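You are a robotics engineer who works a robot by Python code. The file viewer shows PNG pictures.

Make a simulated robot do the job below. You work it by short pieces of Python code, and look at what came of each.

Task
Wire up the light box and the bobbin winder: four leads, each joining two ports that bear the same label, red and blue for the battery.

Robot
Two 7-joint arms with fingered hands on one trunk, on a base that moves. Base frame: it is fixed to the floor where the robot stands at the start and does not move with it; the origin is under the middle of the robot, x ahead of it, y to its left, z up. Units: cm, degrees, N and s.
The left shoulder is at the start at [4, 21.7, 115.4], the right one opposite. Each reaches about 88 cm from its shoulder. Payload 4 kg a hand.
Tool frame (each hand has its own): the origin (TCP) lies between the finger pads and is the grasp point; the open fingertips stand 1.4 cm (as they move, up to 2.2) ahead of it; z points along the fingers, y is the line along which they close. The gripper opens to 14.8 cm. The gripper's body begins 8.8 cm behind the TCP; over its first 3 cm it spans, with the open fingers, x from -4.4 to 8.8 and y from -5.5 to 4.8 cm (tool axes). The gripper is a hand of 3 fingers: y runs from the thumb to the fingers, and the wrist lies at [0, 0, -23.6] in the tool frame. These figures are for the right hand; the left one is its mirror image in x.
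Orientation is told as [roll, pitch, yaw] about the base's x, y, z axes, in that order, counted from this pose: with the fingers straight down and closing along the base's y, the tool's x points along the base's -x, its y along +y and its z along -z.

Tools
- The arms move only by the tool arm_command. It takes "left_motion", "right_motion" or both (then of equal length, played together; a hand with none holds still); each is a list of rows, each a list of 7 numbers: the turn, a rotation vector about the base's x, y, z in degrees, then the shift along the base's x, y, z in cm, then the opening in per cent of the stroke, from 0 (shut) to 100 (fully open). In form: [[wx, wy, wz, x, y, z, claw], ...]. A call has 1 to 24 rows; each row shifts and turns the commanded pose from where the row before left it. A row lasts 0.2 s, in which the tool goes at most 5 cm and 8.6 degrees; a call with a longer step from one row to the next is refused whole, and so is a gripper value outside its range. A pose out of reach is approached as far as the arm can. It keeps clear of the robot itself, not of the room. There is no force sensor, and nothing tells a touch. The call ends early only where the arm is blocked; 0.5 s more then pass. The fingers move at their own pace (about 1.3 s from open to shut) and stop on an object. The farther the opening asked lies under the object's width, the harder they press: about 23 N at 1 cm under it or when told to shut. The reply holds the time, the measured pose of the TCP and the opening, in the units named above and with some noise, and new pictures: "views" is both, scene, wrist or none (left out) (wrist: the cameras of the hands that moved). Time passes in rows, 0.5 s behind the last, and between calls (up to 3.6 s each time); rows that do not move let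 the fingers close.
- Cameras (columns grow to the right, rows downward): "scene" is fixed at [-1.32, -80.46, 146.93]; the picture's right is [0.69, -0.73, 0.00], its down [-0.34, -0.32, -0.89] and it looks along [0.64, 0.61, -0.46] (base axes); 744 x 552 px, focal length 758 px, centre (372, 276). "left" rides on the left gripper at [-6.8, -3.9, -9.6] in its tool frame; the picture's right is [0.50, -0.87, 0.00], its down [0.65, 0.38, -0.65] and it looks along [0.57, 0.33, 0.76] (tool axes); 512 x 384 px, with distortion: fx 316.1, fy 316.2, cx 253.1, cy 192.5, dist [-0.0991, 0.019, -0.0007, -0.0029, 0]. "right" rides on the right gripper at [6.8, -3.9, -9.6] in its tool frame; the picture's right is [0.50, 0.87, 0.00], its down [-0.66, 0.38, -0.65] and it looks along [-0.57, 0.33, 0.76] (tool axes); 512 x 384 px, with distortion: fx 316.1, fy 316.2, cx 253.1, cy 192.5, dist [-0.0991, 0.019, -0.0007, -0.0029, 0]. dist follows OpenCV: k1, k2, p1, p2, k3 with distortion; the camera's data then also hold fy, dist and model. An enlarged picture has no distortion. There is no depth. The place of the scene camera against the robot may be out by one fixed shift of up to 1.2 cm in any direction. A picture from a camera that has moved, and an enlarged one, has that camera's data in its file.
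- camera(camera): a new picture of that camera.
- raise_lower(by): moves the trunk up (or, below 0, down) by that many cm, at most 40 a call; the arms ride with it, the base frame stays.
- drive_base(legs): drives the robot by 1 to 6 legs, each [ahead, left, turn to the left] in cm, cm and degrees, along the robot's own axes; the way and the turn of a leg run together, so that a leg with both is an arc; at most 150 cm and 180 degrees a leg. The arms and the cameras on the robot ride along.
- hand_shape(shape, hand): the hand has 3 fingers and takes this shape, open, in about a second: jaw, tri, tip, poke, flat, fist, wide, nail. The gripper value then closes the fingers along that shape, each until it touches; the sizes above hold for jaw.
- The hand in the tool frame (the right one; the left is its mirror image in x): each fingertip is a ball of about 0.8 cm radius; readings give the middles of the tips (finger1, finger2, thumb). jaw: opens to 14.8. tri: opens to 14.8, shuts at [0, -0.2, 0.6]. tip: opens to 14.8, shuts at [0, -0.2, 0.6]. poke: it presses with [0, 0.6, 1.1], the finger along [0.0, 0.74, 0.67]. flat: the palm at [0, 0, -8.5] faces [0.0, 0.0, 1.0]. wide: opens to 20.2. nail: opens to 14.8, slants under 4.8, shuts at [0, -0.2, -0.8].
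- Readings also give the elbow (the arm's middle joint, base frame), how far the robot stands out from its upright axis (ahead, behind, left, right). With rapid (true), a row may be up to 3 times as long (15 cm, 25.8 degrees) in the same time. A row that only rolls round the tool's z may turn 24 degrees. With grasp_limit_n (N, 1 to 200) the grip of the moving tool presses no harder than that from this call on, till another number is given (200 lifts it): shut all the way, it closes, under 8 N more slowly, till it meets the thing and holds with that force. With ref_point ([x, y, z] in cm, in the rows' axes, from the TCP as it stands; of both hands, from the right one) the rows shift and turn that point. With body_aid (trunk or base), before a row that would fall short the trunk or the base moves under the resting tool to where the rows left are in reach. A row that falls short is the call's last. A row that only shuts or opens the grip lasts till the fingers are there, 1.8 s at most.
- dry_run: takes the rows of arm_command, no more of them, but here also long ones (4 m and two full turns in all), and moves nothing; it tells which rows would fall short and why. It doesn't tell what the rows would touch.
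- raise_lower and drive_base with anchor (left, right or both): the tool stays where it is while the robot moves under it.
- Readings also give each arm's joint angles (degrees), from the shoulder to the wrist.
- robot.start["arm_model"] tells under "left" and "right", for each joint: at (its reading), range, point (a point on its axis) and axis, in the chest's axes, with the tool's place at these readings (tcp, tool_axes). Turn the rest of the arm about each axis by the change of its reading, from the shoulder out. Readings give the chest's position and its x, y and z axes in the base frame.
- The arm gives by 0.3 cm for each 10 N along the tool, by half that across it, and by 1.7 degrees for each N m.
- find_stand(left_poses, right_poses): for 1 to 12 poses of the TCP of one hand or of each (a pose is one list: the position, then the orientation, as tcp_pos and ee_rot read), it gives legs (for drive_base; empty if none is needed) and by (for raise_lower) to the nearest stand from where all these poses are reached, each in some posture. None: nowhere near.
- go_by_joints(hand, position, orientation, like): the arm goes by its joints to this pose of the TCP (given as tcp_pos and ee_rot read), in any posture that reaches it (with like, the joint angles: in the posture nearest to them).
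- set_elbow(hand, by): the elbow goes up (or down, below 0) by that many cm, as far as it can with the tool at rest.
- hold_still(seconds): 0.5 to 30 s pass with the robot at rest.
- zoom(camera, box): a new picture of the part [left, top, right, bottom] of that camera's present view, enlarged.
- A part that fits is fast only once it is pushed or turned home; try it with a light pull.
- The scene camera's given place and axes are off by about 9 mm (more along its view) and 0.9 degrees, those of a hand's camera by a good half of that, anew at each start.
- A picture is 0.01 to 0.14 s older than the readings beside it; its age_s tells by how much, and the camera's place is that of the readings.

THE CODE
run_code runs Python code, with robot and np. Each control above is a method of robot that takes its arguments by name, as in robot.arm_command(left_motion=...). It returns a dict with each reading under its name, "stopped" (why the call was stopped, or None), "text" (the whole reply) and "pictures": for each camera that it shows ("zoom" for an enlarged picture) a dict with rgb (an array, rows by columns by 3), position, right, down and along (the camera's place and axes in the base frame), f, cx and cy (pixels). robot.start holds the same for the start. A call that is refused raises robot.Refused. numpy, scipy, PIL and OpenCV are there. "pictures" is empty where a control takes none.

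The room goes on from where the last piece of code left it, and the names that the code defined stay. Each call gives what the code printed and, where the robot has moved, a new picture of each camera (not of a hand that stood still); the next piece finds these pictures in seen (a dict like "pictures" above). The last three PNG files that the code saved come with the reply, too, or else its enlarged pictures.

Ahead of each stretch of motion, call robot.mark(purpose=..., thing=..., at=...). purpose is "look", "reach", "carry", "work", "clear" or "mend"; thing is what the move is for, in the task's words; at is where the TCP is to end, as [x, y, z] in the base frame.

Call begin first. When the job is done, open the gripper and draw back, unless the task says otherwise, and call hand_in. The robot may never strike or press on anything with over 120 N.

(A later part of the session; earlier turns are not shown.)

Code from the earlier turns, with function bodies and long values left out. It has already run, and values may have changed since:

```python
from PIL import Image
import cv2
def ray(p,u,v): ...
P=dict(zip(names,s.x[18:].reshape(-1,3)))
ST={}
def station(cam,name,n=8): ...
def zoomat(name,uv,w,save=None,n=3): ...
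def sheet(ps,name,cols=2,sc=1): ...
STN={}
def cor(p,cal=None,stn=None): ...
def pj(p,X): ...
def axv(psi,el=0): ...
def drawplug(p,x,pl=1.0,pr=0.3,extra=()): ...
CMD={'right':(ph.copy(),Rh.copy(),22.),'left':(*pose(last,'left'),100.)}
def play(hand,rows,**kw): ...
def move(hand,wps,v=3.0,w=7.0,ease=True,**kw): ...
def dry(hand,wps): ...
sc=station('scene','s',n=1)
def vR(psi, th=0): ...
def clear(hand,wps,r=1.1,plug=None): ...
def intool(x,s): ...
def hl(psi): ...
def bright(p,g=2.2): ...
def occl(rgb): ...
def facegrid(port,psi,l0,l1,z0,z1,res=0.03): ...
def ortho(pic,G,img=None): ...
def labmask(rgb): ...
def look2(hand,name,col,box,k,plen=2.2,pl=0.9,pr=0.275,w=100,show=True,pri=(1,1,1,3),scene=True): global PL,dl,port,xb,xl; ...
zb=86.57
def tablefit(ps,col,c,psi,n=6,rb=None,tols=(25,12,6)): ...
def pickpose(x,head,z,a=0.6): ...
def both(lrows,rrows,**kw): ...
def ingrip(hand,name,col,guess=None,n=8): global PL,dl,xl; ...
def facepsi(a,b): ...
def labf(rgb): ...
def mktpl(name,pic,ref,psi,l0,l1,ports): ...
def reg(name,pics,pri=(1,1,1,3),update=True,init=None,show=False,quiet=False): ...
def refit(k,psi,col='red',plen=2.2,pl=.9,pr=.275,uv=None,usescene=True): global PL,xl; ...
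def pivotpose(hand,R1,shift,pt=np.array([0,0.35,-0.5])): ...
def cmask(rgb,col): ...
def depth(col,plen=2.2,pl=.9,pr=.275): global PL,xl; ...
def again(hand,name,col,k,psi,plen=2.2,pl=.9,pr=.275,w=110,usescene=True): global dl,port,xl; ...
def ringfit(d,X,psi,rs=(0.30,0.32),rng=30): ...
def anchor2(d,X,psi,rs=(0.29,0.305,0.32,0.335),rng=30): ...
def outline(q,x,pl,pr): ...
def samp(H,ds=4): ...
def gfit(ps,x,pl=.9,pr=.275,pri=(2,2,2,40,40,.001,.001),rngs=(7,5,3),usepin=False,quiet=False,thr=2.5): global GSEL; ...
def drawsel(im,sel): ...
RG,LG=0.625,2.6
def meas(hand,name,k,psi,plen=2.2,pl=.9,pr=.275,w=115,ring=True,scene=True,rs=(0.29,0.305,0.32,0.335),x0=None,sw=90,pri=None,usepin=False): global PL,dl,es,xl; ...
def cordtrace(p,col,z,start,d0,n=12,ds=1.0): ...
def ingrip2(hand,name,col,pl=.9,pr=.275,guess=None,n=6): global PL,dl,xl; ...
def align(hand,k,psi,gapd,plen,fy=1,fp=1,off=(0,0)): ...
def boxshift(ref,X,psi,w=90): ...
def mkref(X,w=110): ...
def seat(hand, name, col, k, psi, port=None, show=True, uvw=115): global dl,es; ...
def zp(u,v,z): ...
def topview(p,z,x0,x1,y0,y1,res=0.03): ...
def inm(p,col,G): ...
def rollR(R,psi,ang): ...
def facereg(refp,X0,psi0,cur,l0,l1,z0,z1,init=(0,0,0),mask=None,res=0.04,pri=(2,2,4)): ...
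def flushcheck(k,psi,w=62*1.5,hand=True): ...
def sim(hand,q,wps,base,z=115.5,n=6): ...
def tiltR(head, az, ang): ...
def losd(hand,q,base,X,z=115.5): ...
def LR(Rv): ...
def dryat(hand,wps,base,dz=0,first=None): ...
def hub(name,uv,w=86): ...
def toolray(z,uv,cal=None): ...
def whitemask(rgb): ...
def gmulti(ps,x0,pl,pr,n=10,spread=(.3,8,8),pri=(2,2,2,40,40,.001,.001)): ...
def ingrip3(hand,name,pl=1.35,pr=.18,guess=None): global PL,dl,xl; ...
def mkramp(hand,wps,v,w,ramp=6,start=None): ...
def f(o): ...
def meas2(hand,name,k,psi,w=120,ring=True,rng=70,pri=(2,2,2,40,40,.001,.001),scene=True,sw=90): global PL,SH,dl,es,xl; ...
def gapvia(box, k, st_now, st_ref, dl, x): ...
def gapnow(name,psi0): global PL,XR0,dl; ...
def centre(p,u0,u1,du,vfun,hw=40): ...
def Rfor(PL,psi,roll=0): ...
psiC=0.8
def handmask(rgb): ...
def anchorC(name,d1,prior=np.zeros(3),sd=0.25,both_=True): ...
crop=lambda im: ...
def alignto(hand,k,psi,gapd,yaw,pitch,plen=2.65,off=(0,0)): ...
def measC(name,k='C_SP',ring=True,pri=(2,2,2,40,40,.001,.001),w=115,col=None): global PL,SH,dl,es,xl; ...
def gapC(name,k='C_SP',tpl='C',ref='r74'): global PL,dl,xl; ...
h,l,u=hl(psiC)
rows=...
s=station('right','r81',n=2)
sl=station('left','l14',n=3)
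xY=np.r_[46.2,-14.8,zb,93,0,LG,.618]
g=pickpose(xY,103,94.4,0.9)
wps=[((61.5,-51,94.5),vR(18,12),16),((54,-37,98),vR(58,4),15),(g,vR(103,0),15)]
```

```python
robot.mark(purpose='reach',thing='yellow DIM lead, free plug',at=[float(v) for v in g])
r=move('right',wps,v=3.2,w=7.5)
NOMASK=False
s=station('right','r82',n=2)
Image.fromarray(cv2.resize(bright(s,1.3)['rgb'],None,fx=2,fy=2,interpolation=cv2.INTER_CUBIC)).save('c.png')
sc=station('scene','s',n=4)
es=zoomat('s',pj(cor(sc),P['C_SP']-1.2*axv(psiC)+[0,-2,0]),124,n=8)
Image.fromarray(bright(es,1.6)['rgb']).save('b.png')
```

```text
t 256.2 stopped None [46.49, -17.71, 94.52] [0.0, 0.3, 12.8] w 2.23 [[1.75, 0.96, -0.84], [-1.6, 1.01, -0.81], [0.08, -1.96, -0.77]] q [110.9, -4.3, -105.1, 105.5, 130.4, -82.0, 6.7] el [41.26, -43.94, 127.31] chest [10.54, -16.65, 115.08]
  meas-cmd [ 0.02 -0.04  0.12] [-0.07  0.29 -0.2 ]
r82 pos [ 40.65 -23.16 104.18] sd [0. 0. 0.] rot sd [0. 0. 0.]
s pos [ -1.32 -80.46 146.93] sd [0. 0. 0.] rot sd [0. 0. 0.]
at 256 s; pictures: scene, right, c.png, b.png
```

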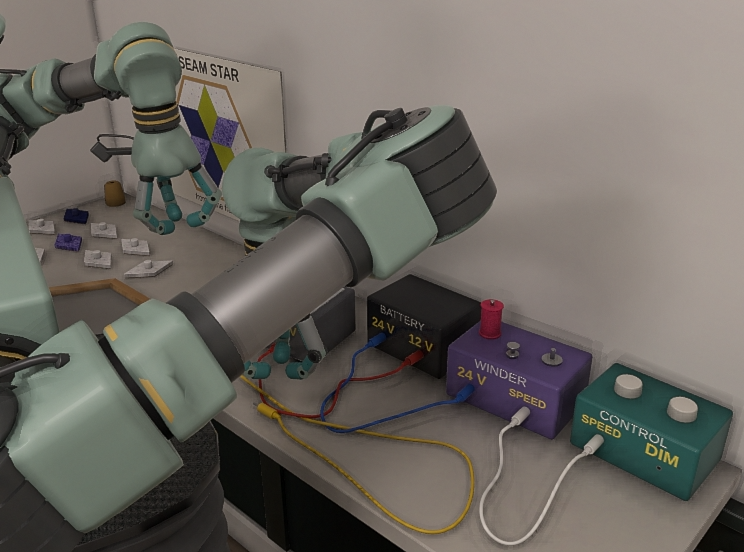

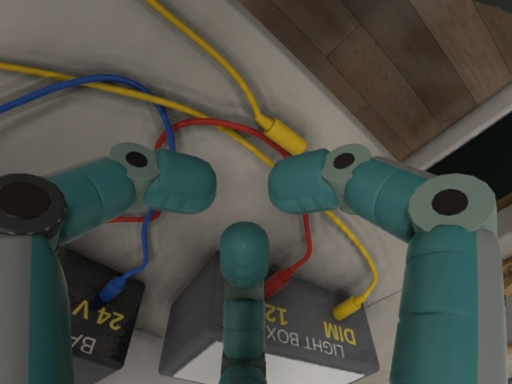

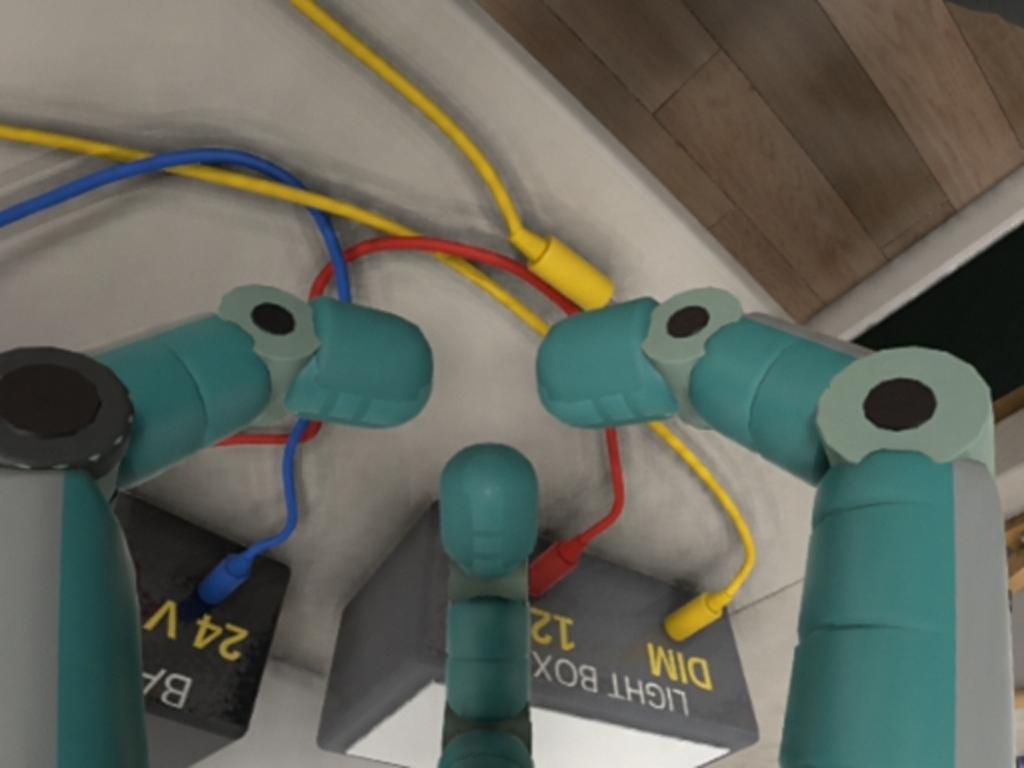

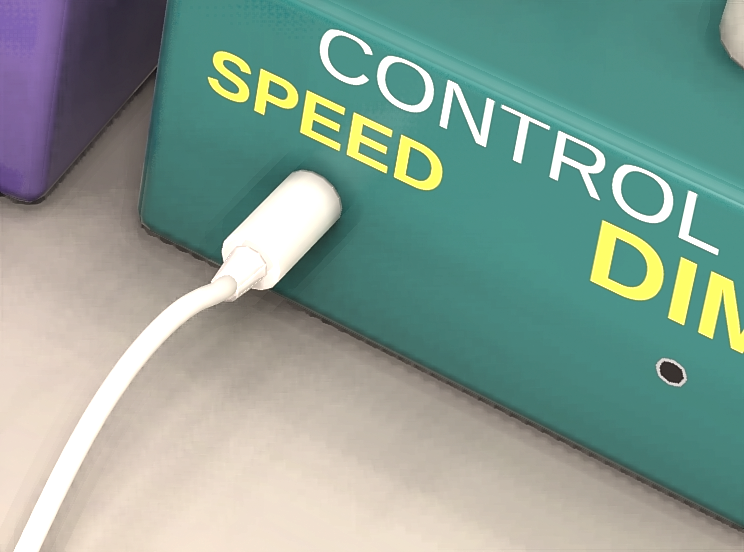

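```python
flushcheck('C_SP',psiC,hand=False)
ed=zoomat('s',pj(cor(sc),P['C_DIM']),124,n=8)
b=ringfit(ed,P['C_DIM'],psiC,rs=(.265,),rng=30);print(b,pj(cor(ed),P['C_DIM']))
o,d=ray(cor(ed),*b[2]);t=(88.95-o[2])/d[2];print('DIM on z=88.95',o+t*d)
dh=zoomat('r82',(280,132),125,n=4);es=zoomat('s',pj(cor(sc),xY[:3]),124,n=8)
x1=gmulti([es],xY,1.35,.18,n=6,spread=(.3,8,.01),pri=(2,2,.001,40,.01,.001,.001))
x2=gmulti([dh],x1,1.35,.18,n=6,spread=(.3,8,.01),pri=(2,2,.001,40,.01,.001,.001))
print(x1,x2)
sheet([drawplug(bright(es,1.3),x1,1.35,.18),drawplug(bright(dh,1.3),x2,1.35,.18)],'b',sc=1.2)
Image.fromarray(np.hstack([topview(ST['r82'],86.3,41,56,-28,-8),topview(es,86.3,41,56,-28,-8)])).save('c.png')
```

```text
gfit [ 66.37 -50.11  88.99] psi 0.8 el -0.0 L 2.60 r 0.625 n [(3, 0)] med 0.07
tip rel port: ahead 0.10 left 0.01 up 0.04 | yaw -0.0 pitch -0.0
(np.float32(30.0), 0.265, array([376.91, 275.95])) [376.88 279.2 ]
DIM on z=88.95 [ 67.76 -57.45  88.95]
gmulti 61
gfit [ 46.22 -14.61  86.57] psi 93.6 el 0.0 L 2.60 r 0.618 n [(65, 0)] med 0.23
gmulti 82
gfit [ 46.28 -14.79  86.57] psi 93.6 el 0.0 L 2.60 r 0.624 n [(86, 0)] med 0.02
[ 46.22 -14.61  86.57  93.56   0.     2.6    0.62] [ 46.28 -14.79  86.57  93.64   0.     2.6    0.62]
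at 256 s; pictures: a.png, b.png, c.png
```

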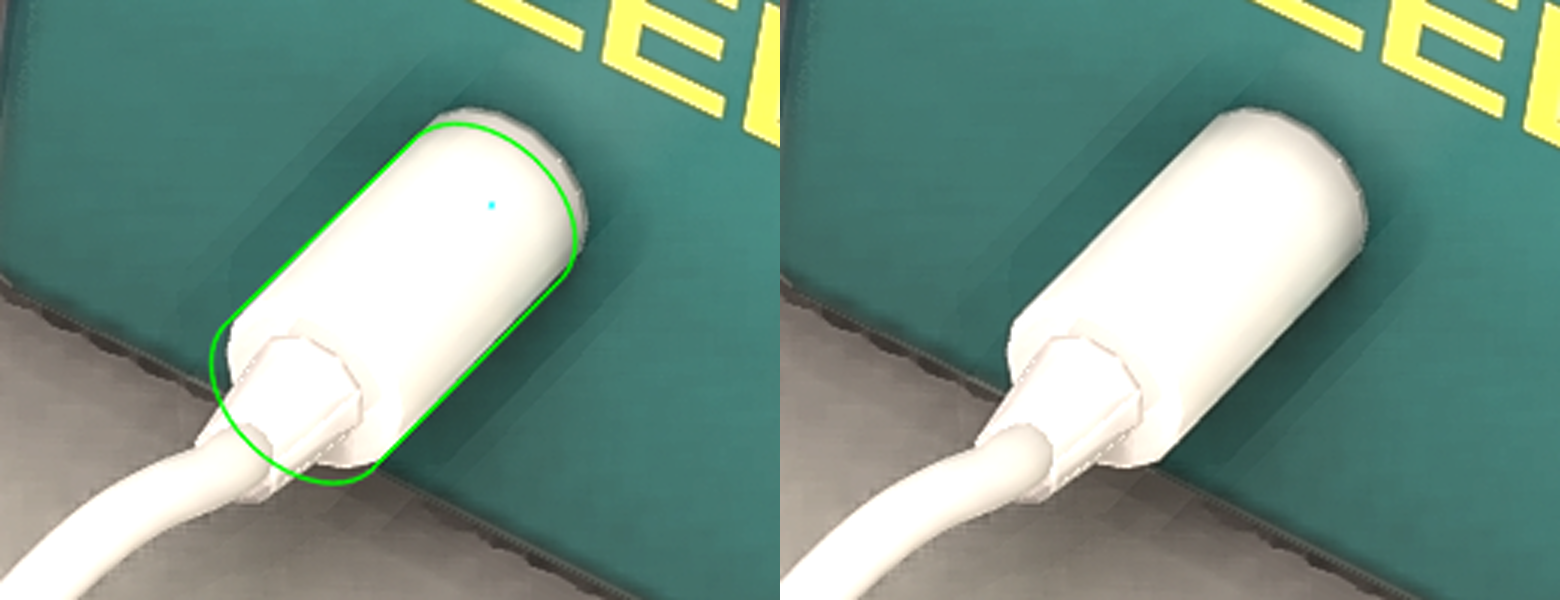

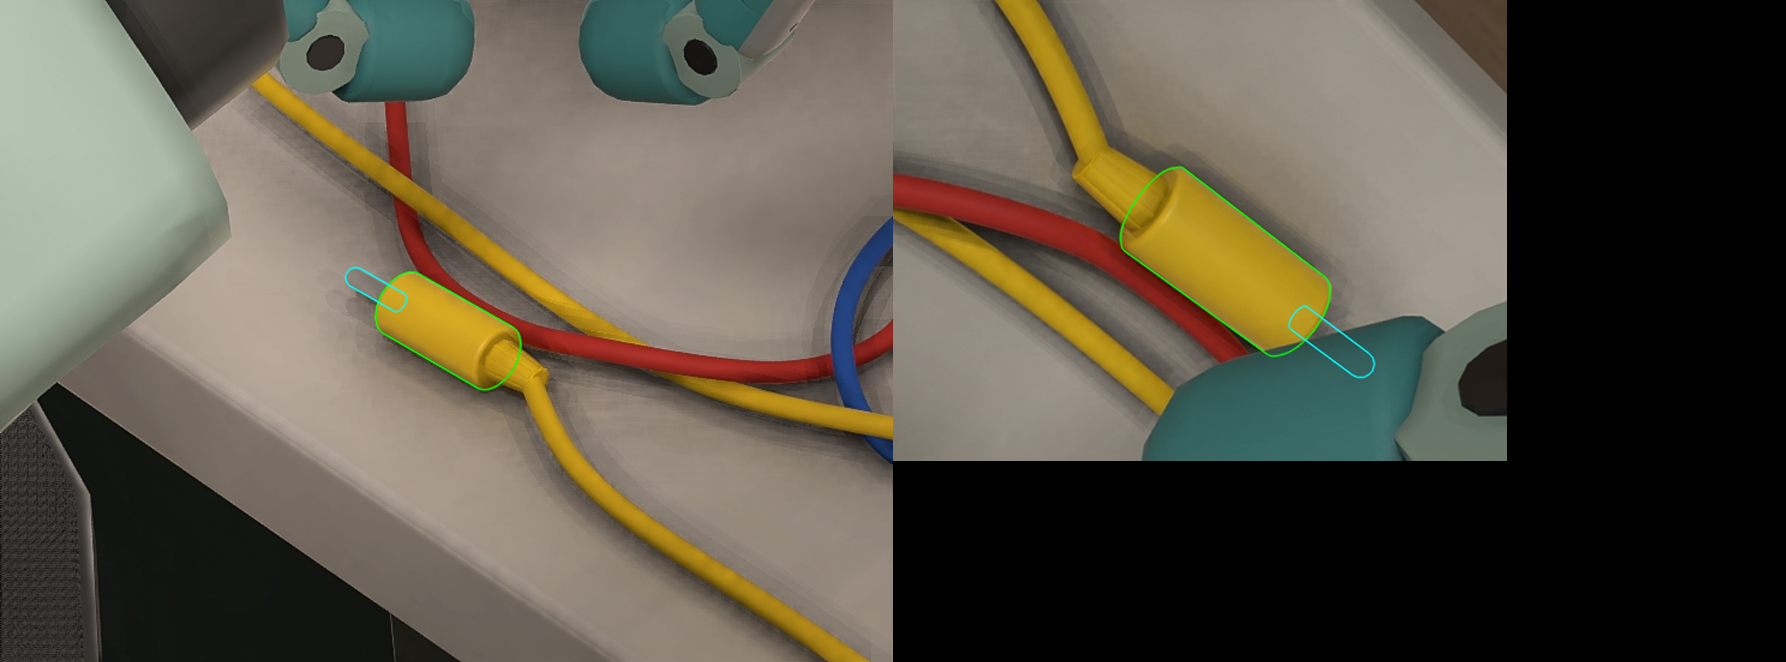

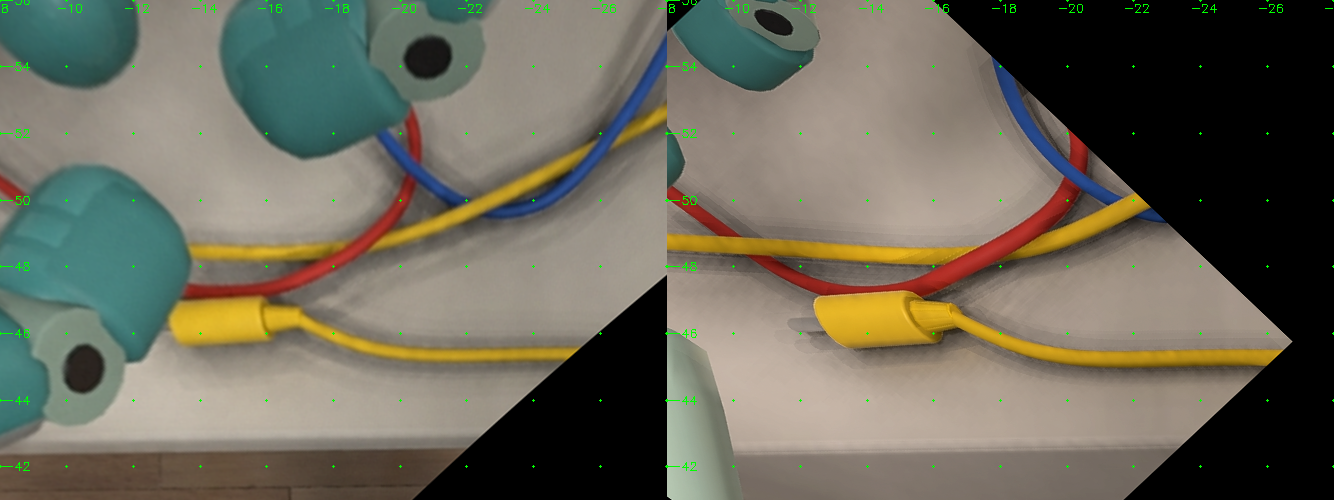

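```python
P['C_DIM']=np.array([67.76,-57.45,88.95]);P['C_SP']=np.array([67.67,-50.10,88.95])
zs=zoomat('s',(430,440),420,n=4)
Image.fromarray(topview(zs,86.2,40,70,-66,-8,res=0.04)).save('c.png')
```

```text
at 256 s; pictures: c.png
```

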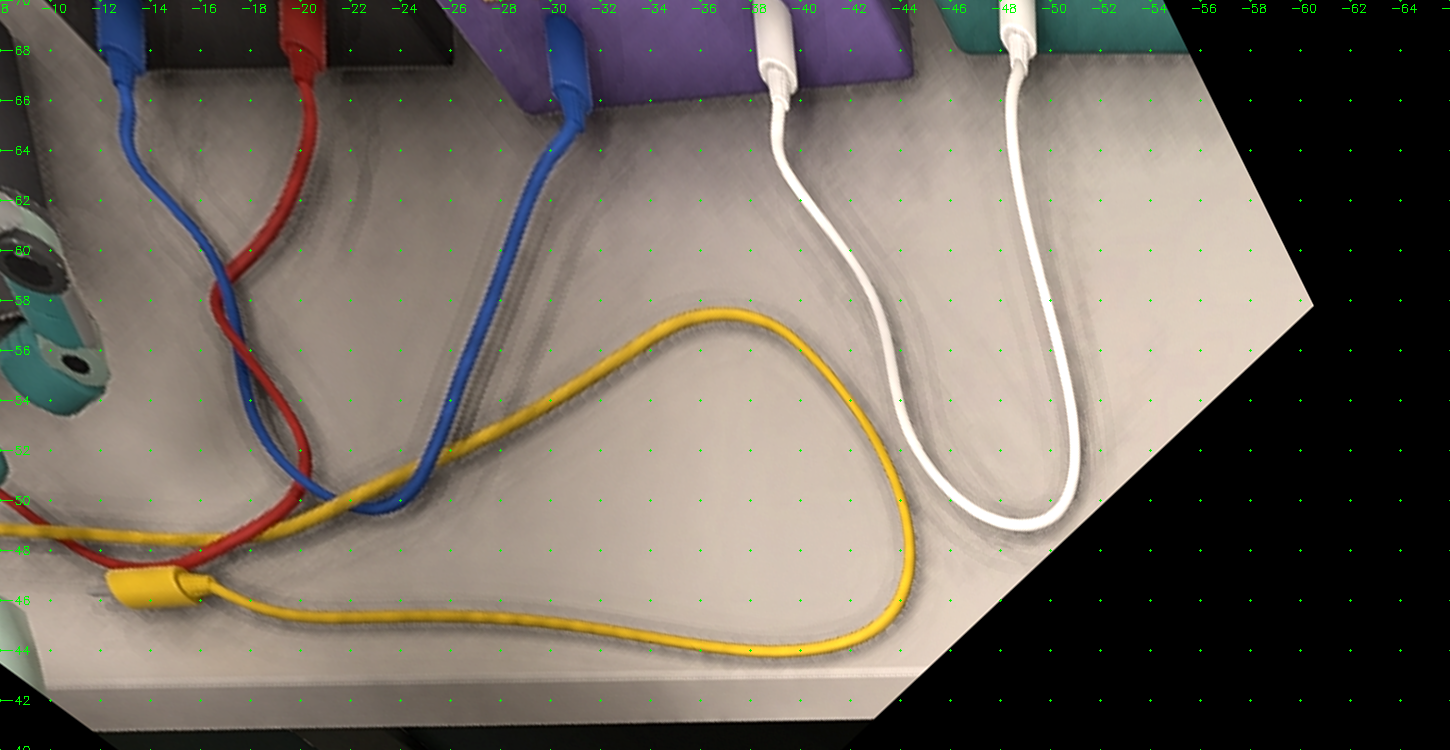

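```python
gc=np.array([45.68,-24.2,85.75]);Rc=vR(120,0)
w1=[(gc+[0.1,0.6,3.6],vR(118,0),14),(gc+[0,0,1.5],Rc,14),(gc,Rc,14)]
dry('right',w1+[(gc+[0.5,-8.3,0.8],vR(126,0),0),(gc+[0.3,-2,5],vR(118,0),15)])
print([j['range'] for j in robot.start['arm_model']['right']['joints']] if 'joints' in robot.start['arm_model']['right'] else robot.start['arm_model']['right'])
```

```text
every row is in reach
right fingertips at the last pose, as now bent (base frame): [[44.1, -26.2, 91.7], [47.0, -24.7, 91.7], [47.0, -28.1, 91.7]]
{'at': [-16.02, 146.44, 33.31, 110.15, -65.15, 92.18, 101.99], 'range': [[-66.0, 170.0], [-23.0, 147.0], [-147.0, 147.0], [2.0, 144.0], [-164.0, 164.0], [-164.0, 164.0], [-172.0, 172.0]], 'point': [[3.53, -14.59, 0.1], [3.53, -21.6, 0.11], [6.01, -27.66, 8.9], [14.48, -40.4, 29.6], [22.74, -35.98, 30.01], [36.99, -24.27, 25.93], [37.03, -24.27, 20.43]], 'axis': [[0.0, -1.0, 0.0005], [-0.9623, 0.0001, 0.2721], [0.2268, -0.5524, 0.8021], [-0.4027, 0.6967, 0.5937], [0.7544, 0.6199, -0.2158], [-0.1765, 0.8473, -0.501], [0.0073, 0.0006, -1.0]], 'slides': [False, False, False, False, False, False, False], 'tcp': [37.16, -24.26, 2.37], 'tool_axes': [[-1.0, -0.0003, -0.0073], [-0.0003, 1.0, 0.0006], [0.0073, 0.0006, -1.0]]}
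at 256 s; pictures: scene
```

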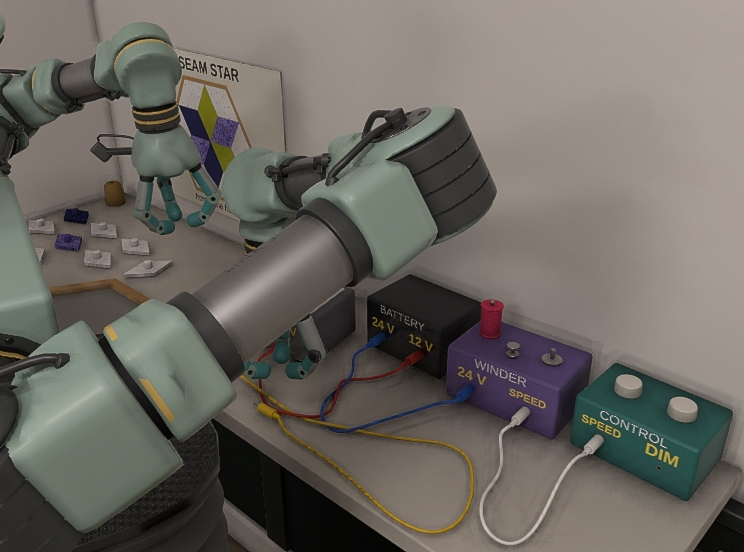

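```python
robot.mark(purpose='reach',thing='yellow DIM lead, cord behind the plug',at=[float(v) for v in gc])
r=move('right',w1,v=1.8,w=6)
s=station('right','r83',n=1);im0=bright(s,1.3)['rgb']
r=play('right',[[0,0,0,0,0,0,0]]*4,grasp_limit_n=5)
s=station('right','r84',n=2)
sheet([im0,bright(s,1.3)['rgb']],'a',sc=1.5)
```

```text
t 258.5 stopped None [45.75, -24.12, 85.99] [-0.2, 0.2, 29.8] w 2.12 [[1.62, 1.06, -0.79], [-1.6, 1.01, -0.81], [0.0, -1.89, -0.82]] q [98.6, 4.8, -109.8, 113.1, 114.0, -82.2, -7.4] el [41.71, -50.28, 119.27] chest [10.52, -16.7, 115.08]
  meas-cmd [0.07 0.08 0.24] [-0.27  0.07 -0.2 ]
r83 pos [ 41.75 -31.04  95.72] sd [0. 0. 0.] rot sd [0. 0. 0.]
t 260.0 stopped None [45.85, -24.33, 86.01] [-0.2, 0.1, 29.8] w 0.01 [[0.83, 0.52, -0.74], [-0.67, 0.53, -0.69], [-0.02, -0.81, -0.72]] q [98.7, 4.9, -109.7, 112.9, 114.2, -82.3, -7.6] el [42.09, -49.93, 119.82] chest [10.5, -16.7, 115.08]
  meas-cmd [ 0.17 -0.13  0.26] [-0.22 -0.01 -0.2 ]
r84 pos [ 41.76 -31.19  95.77] sd [0. 0. 0.] rot sd [0. 0. 0.]
at 260 s; pictures: scene, right, a.png
```

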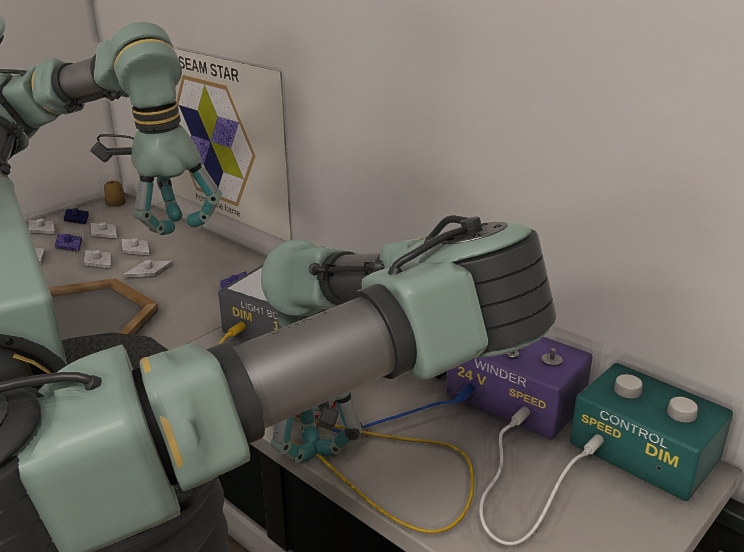

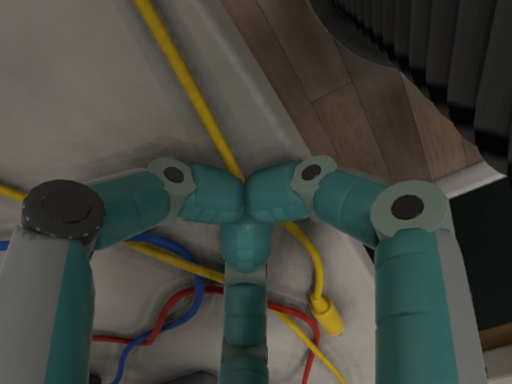

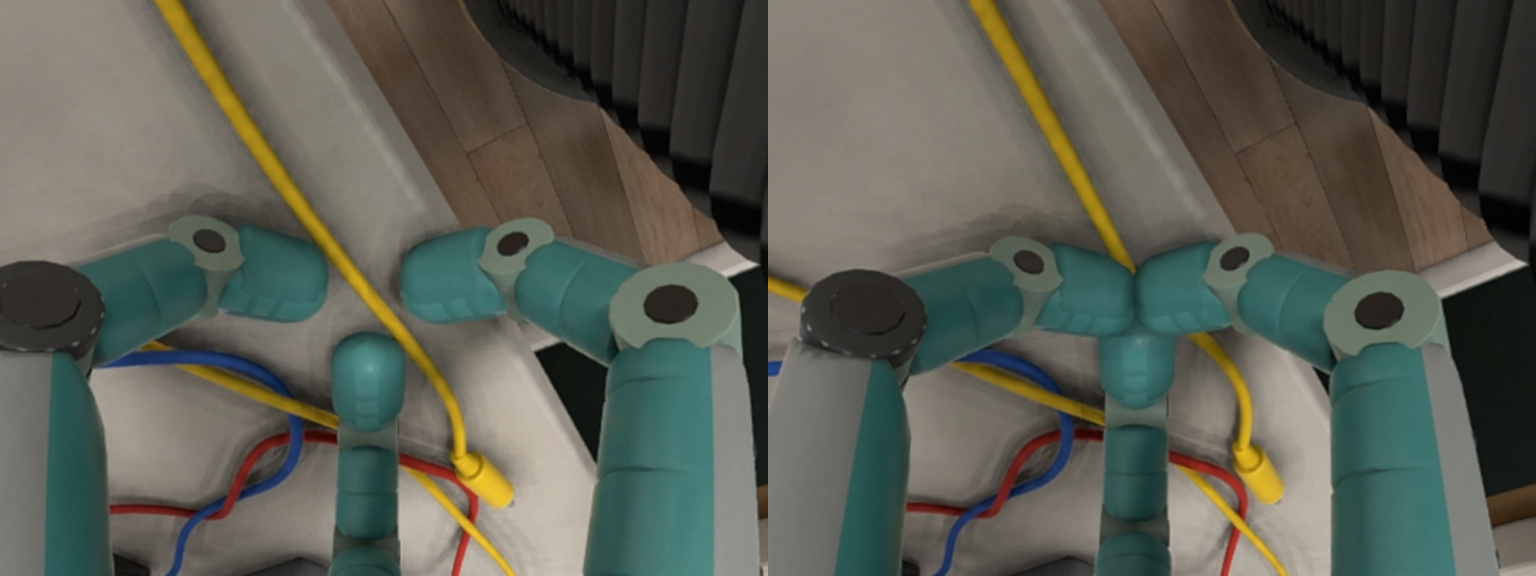

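```python
ge=gc+[0.3,-8.6,0.07]
robot.mark(purpose='work',thing='yellow DIM lead, draw the plug clear of the red cord',at=[float(v) for v in ge])
r=move('right',[(gc+[0,-0.8,0.07],Rc,0),(ge,vR(123,0),0)],v=1.1,w=3)
s=station('right','r85',n=2)
sheet([bright(s,1.3)['rgb']],'a',cols=1,sc=2)
```

```text
t 262.6 stopped None [45.97, -32.97, 86.06] [0.0, 0.3, 32.8] w 0.01 [[0.7, 0.44, -0.72], [-0.67, 0.53, -0.69], [-0.01, -0.76, -0.66]] q [98.4, 18.3, -110.8, 117.2, 113.0, -83.5, -19.0] el [38.12, -57.69, 119.36] chest [10.48, -16.86, 115.06]
  meas-cmd [-0.01 -0.17  0.24] [-0.16  0.25 -0.2 ]
r85 pos [ 42.47 -39.96  95.71] sd [0. 0. 0.] rot sd [0. 0. 0.]
at 263 s; pictures: scene, right, a.png
```

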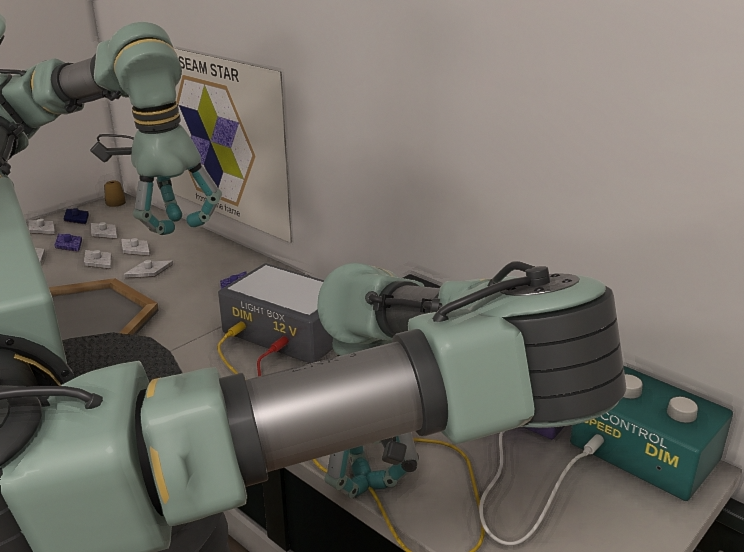

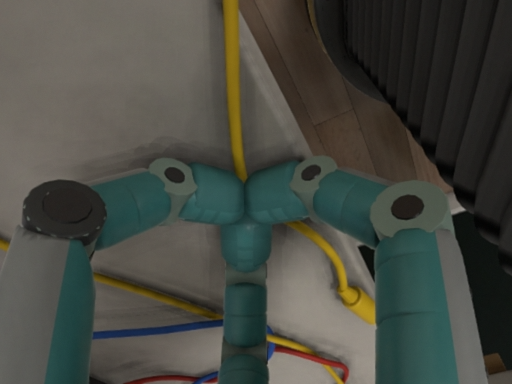

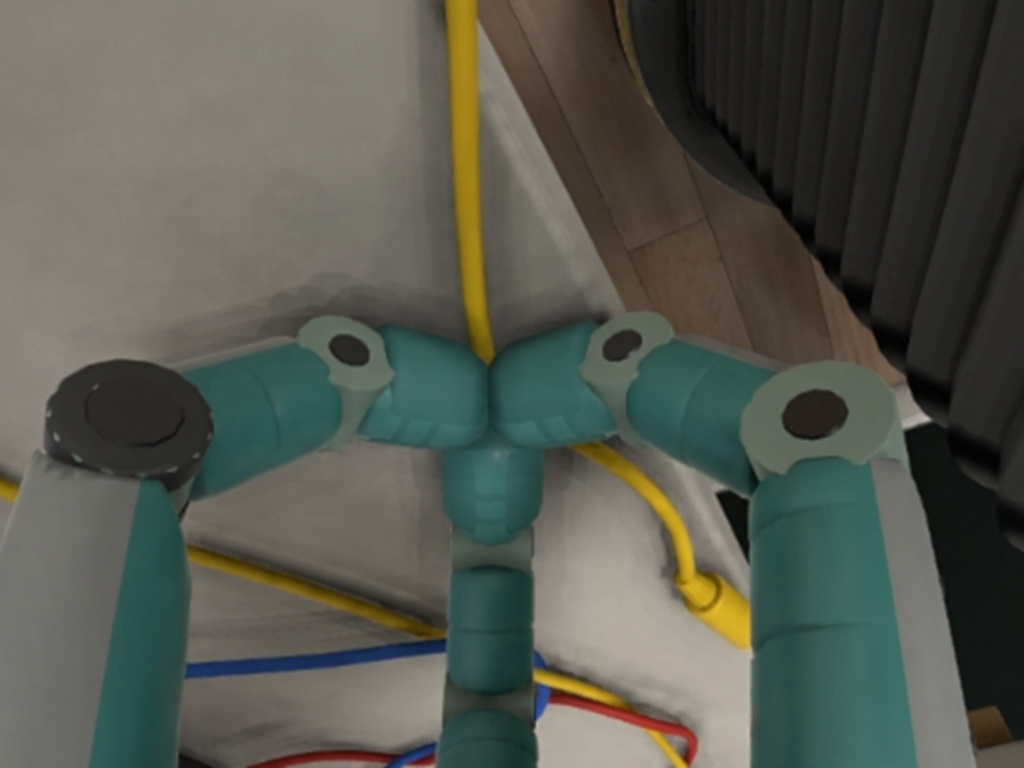

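```python
sc=station('scene','s',n=4)
zs=zoomat('s',(430,440),420,n=4)
Image.fromarray(topview(zs,86.2,38,62,-62,-14,res=0.04)).save('c.png')
Image.fromarray(topview(ST['r85'],86.3,38,62,-52,-14,res=0.04)).save('b.png')
dh=zoomat('r85',(355,300),125,n=4)
xY=gmulti([dh],np.r_[44.6,-23.8,zb,100,0,LG,.618],1.35,.18,n=10,spread=(.4,10,.01),pri=(2,2,.001,40,.01,.001,.001))
sheet([drawplug(bright(dh,1.3),xY,1.35,.18)],'a',cols=1,sc=1.2)
```

```text
s pos [ -1.32 -80.46 146.93] sd [0. 0. 0.] rot sd [0. 0. 0.]
gmulti 67
gfit [ 43.81 -23.67  86.51] psi 103.5 el 0.0 L 2.60 r 0.608 n [(71, 0)] med 0.21
at 263 s; pictures: c.png, b.png, a.png
```

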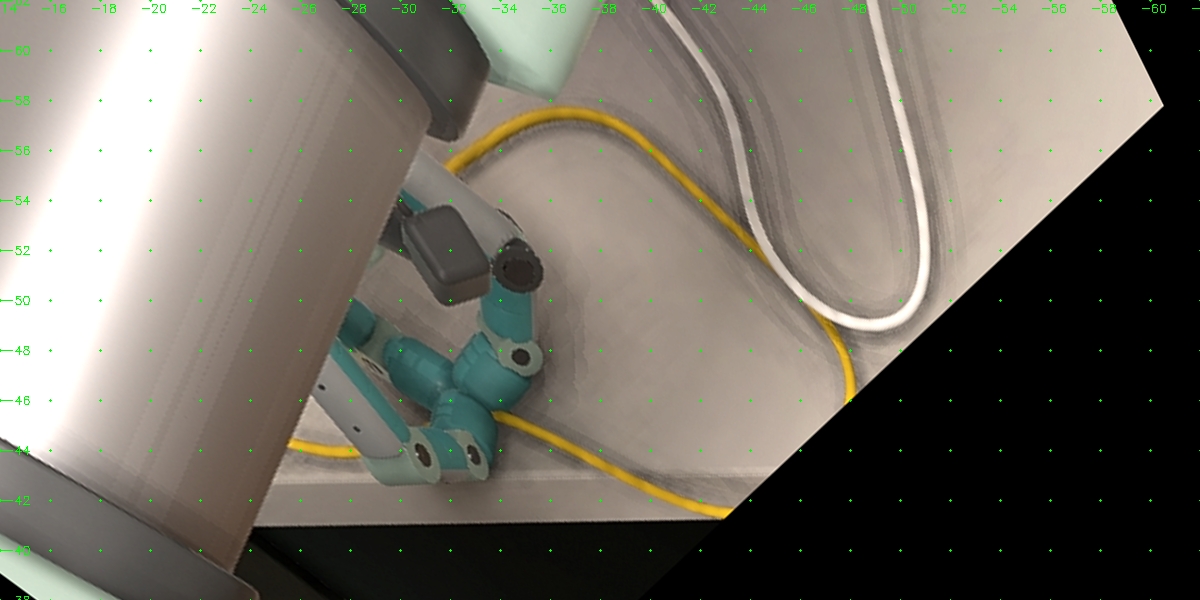

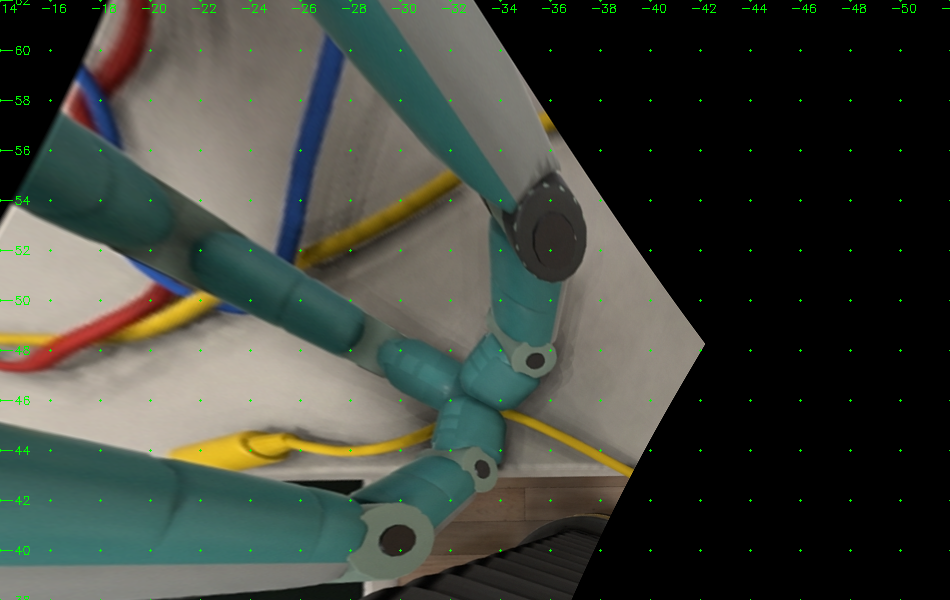

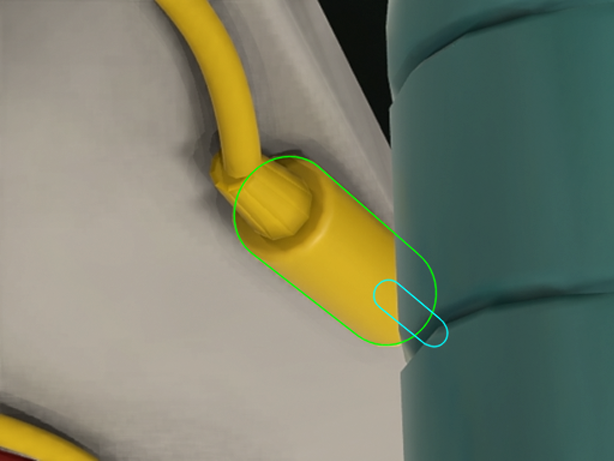

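```python
ge=np.array([50.4,-35.0,85.82])
robot.mark(purpose='work',thing='yellow DIM lead, draw the plug in from the table edge',at=[float(v) for v in ge])
r=move('right',[(np.array([48,-33.3,85.82]),vR(121,0),0),(ge,vR(118,0),0)],v=0.8,w=3)
s=station('right','r86',n=2);sc=station('scene','s',n=4)
zs=zoomat('s',(430,440),420,n=4)
Image.fromarray(topview(zs,86.2,38,62,-62,-14,res=0.04)).save('c.png')
Image.fromarray(topview(s,86.3,38,62,-52,-14,res=0.04)).save('b.png')
```

```text
t 264.5 stopped None [50.35, -35.09, 85.89] [0.2, 0.4, 27.9] w 0.01 [[0.7, 0.44, -0.72], [-0.67, 0.53, -0.69], [-0.01, -0.76, -0.66]] q [97.6, 19.4, -110.2, 107.5, 116.3, -84.4, -25.0] el [37.73, -58.64, 118.83] chest [10.46, -16.84, 115.06]
  meas-cmd [-0.05 -0.09  0.07] [-0.01  0.45 -0.1 ]
r86 pos [ 46.29 -41.73  95.67] sd [0. 0. 0.] rot sd [0. 0. 0.]
s pos [ -1.32 -80.46 146.93] sd [0. 0. 0.] rot sd [0. 0. 0.]
at 265 s; pictures: scene, right, c.png, b.png
```

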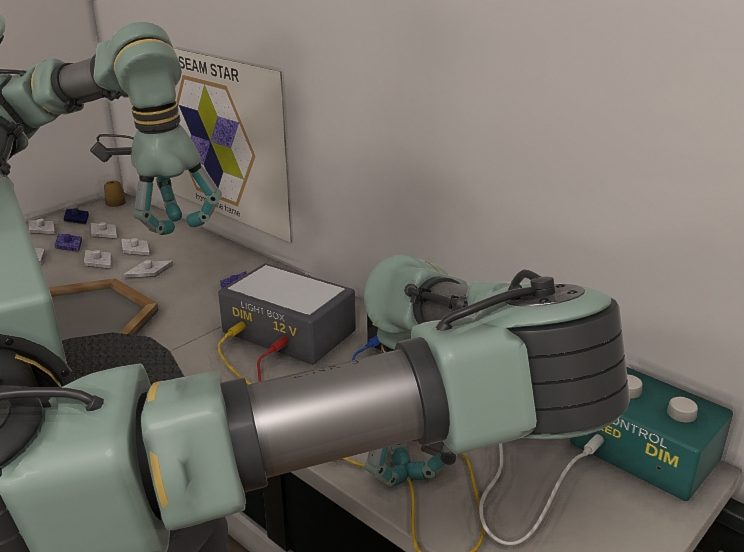

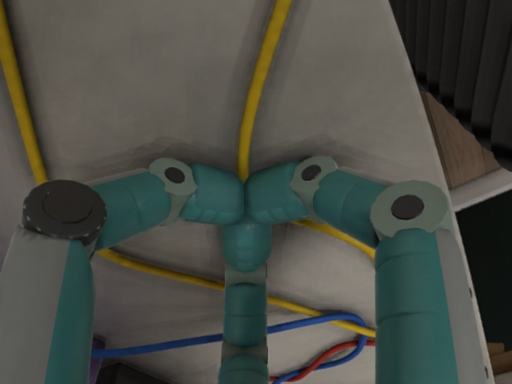

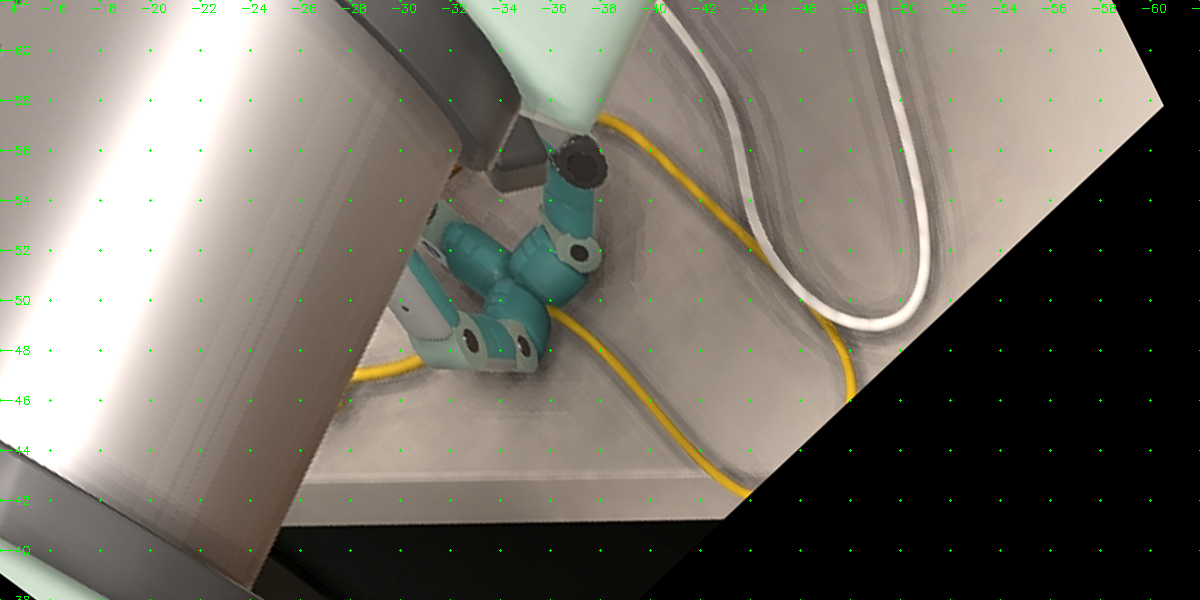

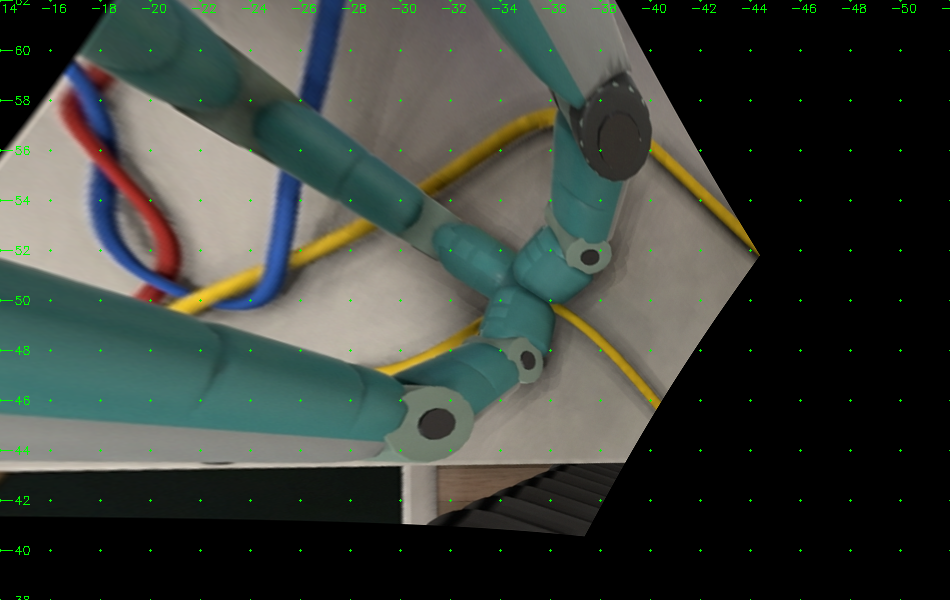

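```python
xg=np.r_[45.8,-26,zb,118,0,LG,.618];g=pickpose(xg,132,92.8,0.9);print(g)
p0=CMD['right'][0]
wps=[(p0+[0,0,0.3],vR(118,0),8),(p0+[0,0,1.6],vR(118,0),15),(p0+[-1,1.8,5],vR(124,0),15),(g,vR(132,0),15)]
robot.mark(purpose='reach',thing='yellow DIM lead, free plug',at=[float(v) for v in g])
r=move('right',wps,v=1.8,w=6)
s=station('right','r87',n=2);sc=station('scene','s',n=4)
Image.fromarray(topview(s,86.3,38,58,-42,-14,res=0.03)).save('b.png')
```

```text
[ 47.29 -28.46  92.8 ]
t 266.7 stopped None [47.36, -28.63, 93.06] [0.0, 0.2, 41.9] w 2.24 [[1.71, 1.08, -0.87], [-1.61, 0.91, -0.8], [-0.01, -1.95, -0.84]] q [105.6, 12.6, -105.2, 113.4, 125.3, -87.5, -26.9] el [39.18, -54.3, 124.27] chest [10.5, -16.83, 115.06]
  meas-cmd [ 0.07 -0.17  0.26] [-0.13  0.15 -0.1 ]
r87 pos [ 44.88 -36.05 102.61] sd [0. 0. 0.] rot sd [0. 0. 0.]
s pos [ -1.32 -80.46 146.93] sd [0. 0. 0.] rot sd [0. 0. 0.]
at 267 s; pictures: scene, right, b.png
```

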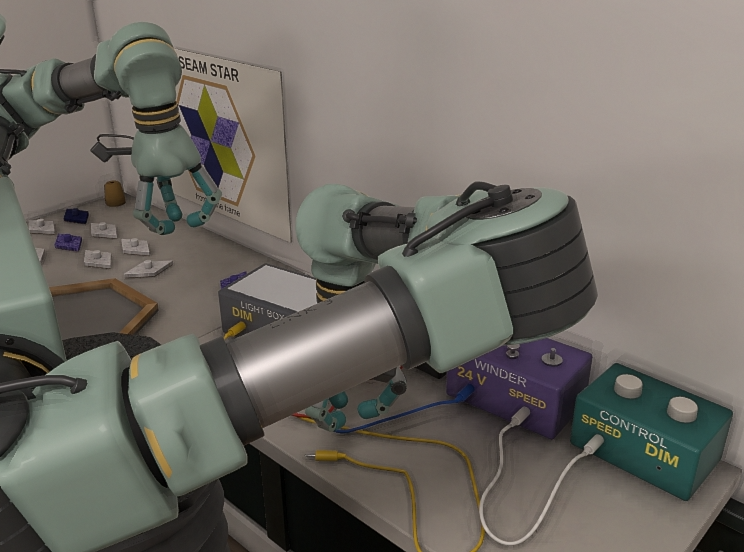

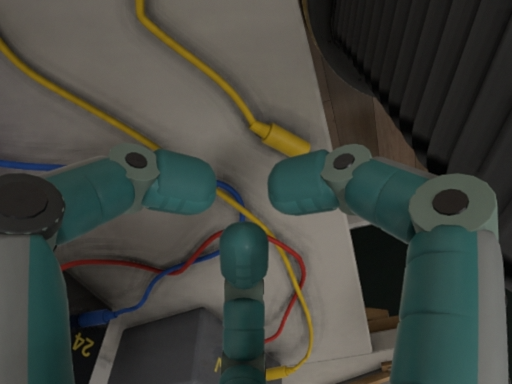

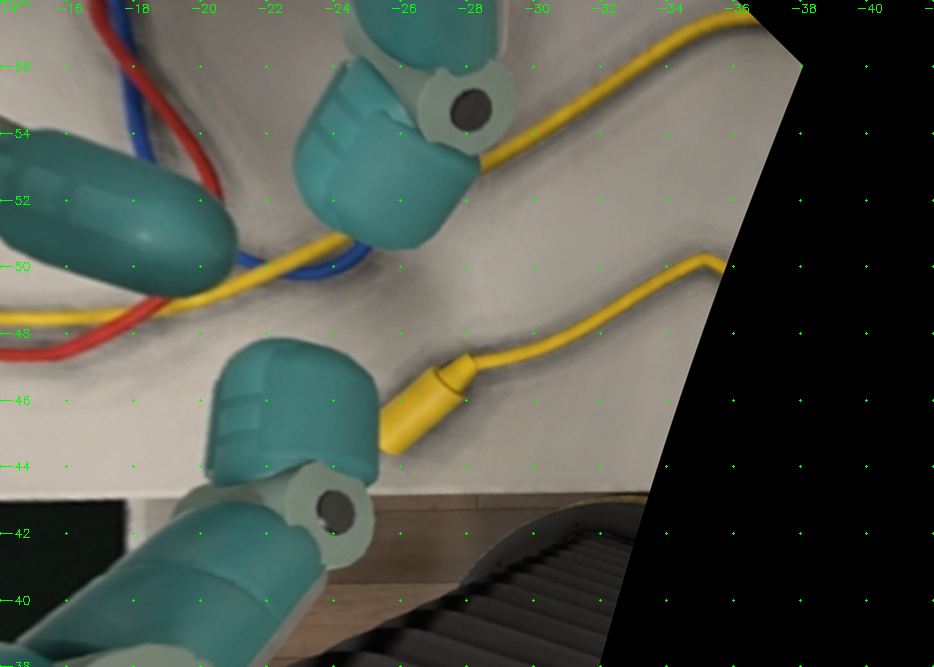

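```python
xg=np.r_[45.7,-26.6,zb,133,0,LG,.618]
dh=zoomat('r87',pj(cor(ST['r87']),xg[:3]),125,n=4);es=zoomat('s',pj(cor(sc),xg[:3]),124,n=8)
PRI=(2,2,.001,40,.01,.001,.001)
x1=gmulti([es],xg,1.35,.18,n=8,spread=(.2,6,.001),pri=PRI);x1[2]=zb;x1=gfit([es],x1,1.35,.18,pri=PRI,rngs=(6,4,3))
x2=gmulti([dh],xg,1.35,.18,n=8,spread=(.2,6,.001),pri=PRI);x2[2]=zb;x2=gfit([dh],x2,1.35,.18,pri=PRI,rngs=(12,6,3))
sheet([drawplug(bright(es,1.3),x1,1.35,.18),drawplug(bright(dh,1.3),x2,1.35,.18)],'b',cols=2,sc=1.2)
g=pickpose(x2,x2[3]+9,85.75,0.88);print(g)
dry('right',[(g,vR(x2[3]+9,0),15),(g+[0,0,3],vR(x2[3]+9,0),0),((50,-38,94),vR(90,2),0),((54,-52,93),vR(40,6),0),((60,-57.5,89.5),vR(10,10),0),((64.6,-57.8,88.1),vR(13,16),0)])
```

```text
gmulti 76
gfit [ 45.56 -26.58  86.53] psi 130.8 el -0.0 L 2.60 r 0.602 n [(76, 0)] med 0.25
gfit [ 45.53 -26.61  86.57] psi 130.8 el -0.0 L 2.60 r 0.602 n [(76, 0)] med 0.24
gmulti 83
gfit [ 45.63 -26.75  86.81] psi 130.9 el -0.0 L 2.60 r 0.611 n [(87, 0)] med 0.01
gfit [ 45.64 -26.6   86.57] psi 130.9 el -0.0 L 2.60 r 0.620 n [(87, 0)] med 0.05
[ 47.6  -28.69  85.75]
every row is in reach
right fingertips at the last pose, as now bent (base frame): [[65.0, -56.1, 89.3], [65.7, -59.3, 89.3], [62.6, -58.4, 88.5]]
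at 267 s; pictures: scene, b.png
```

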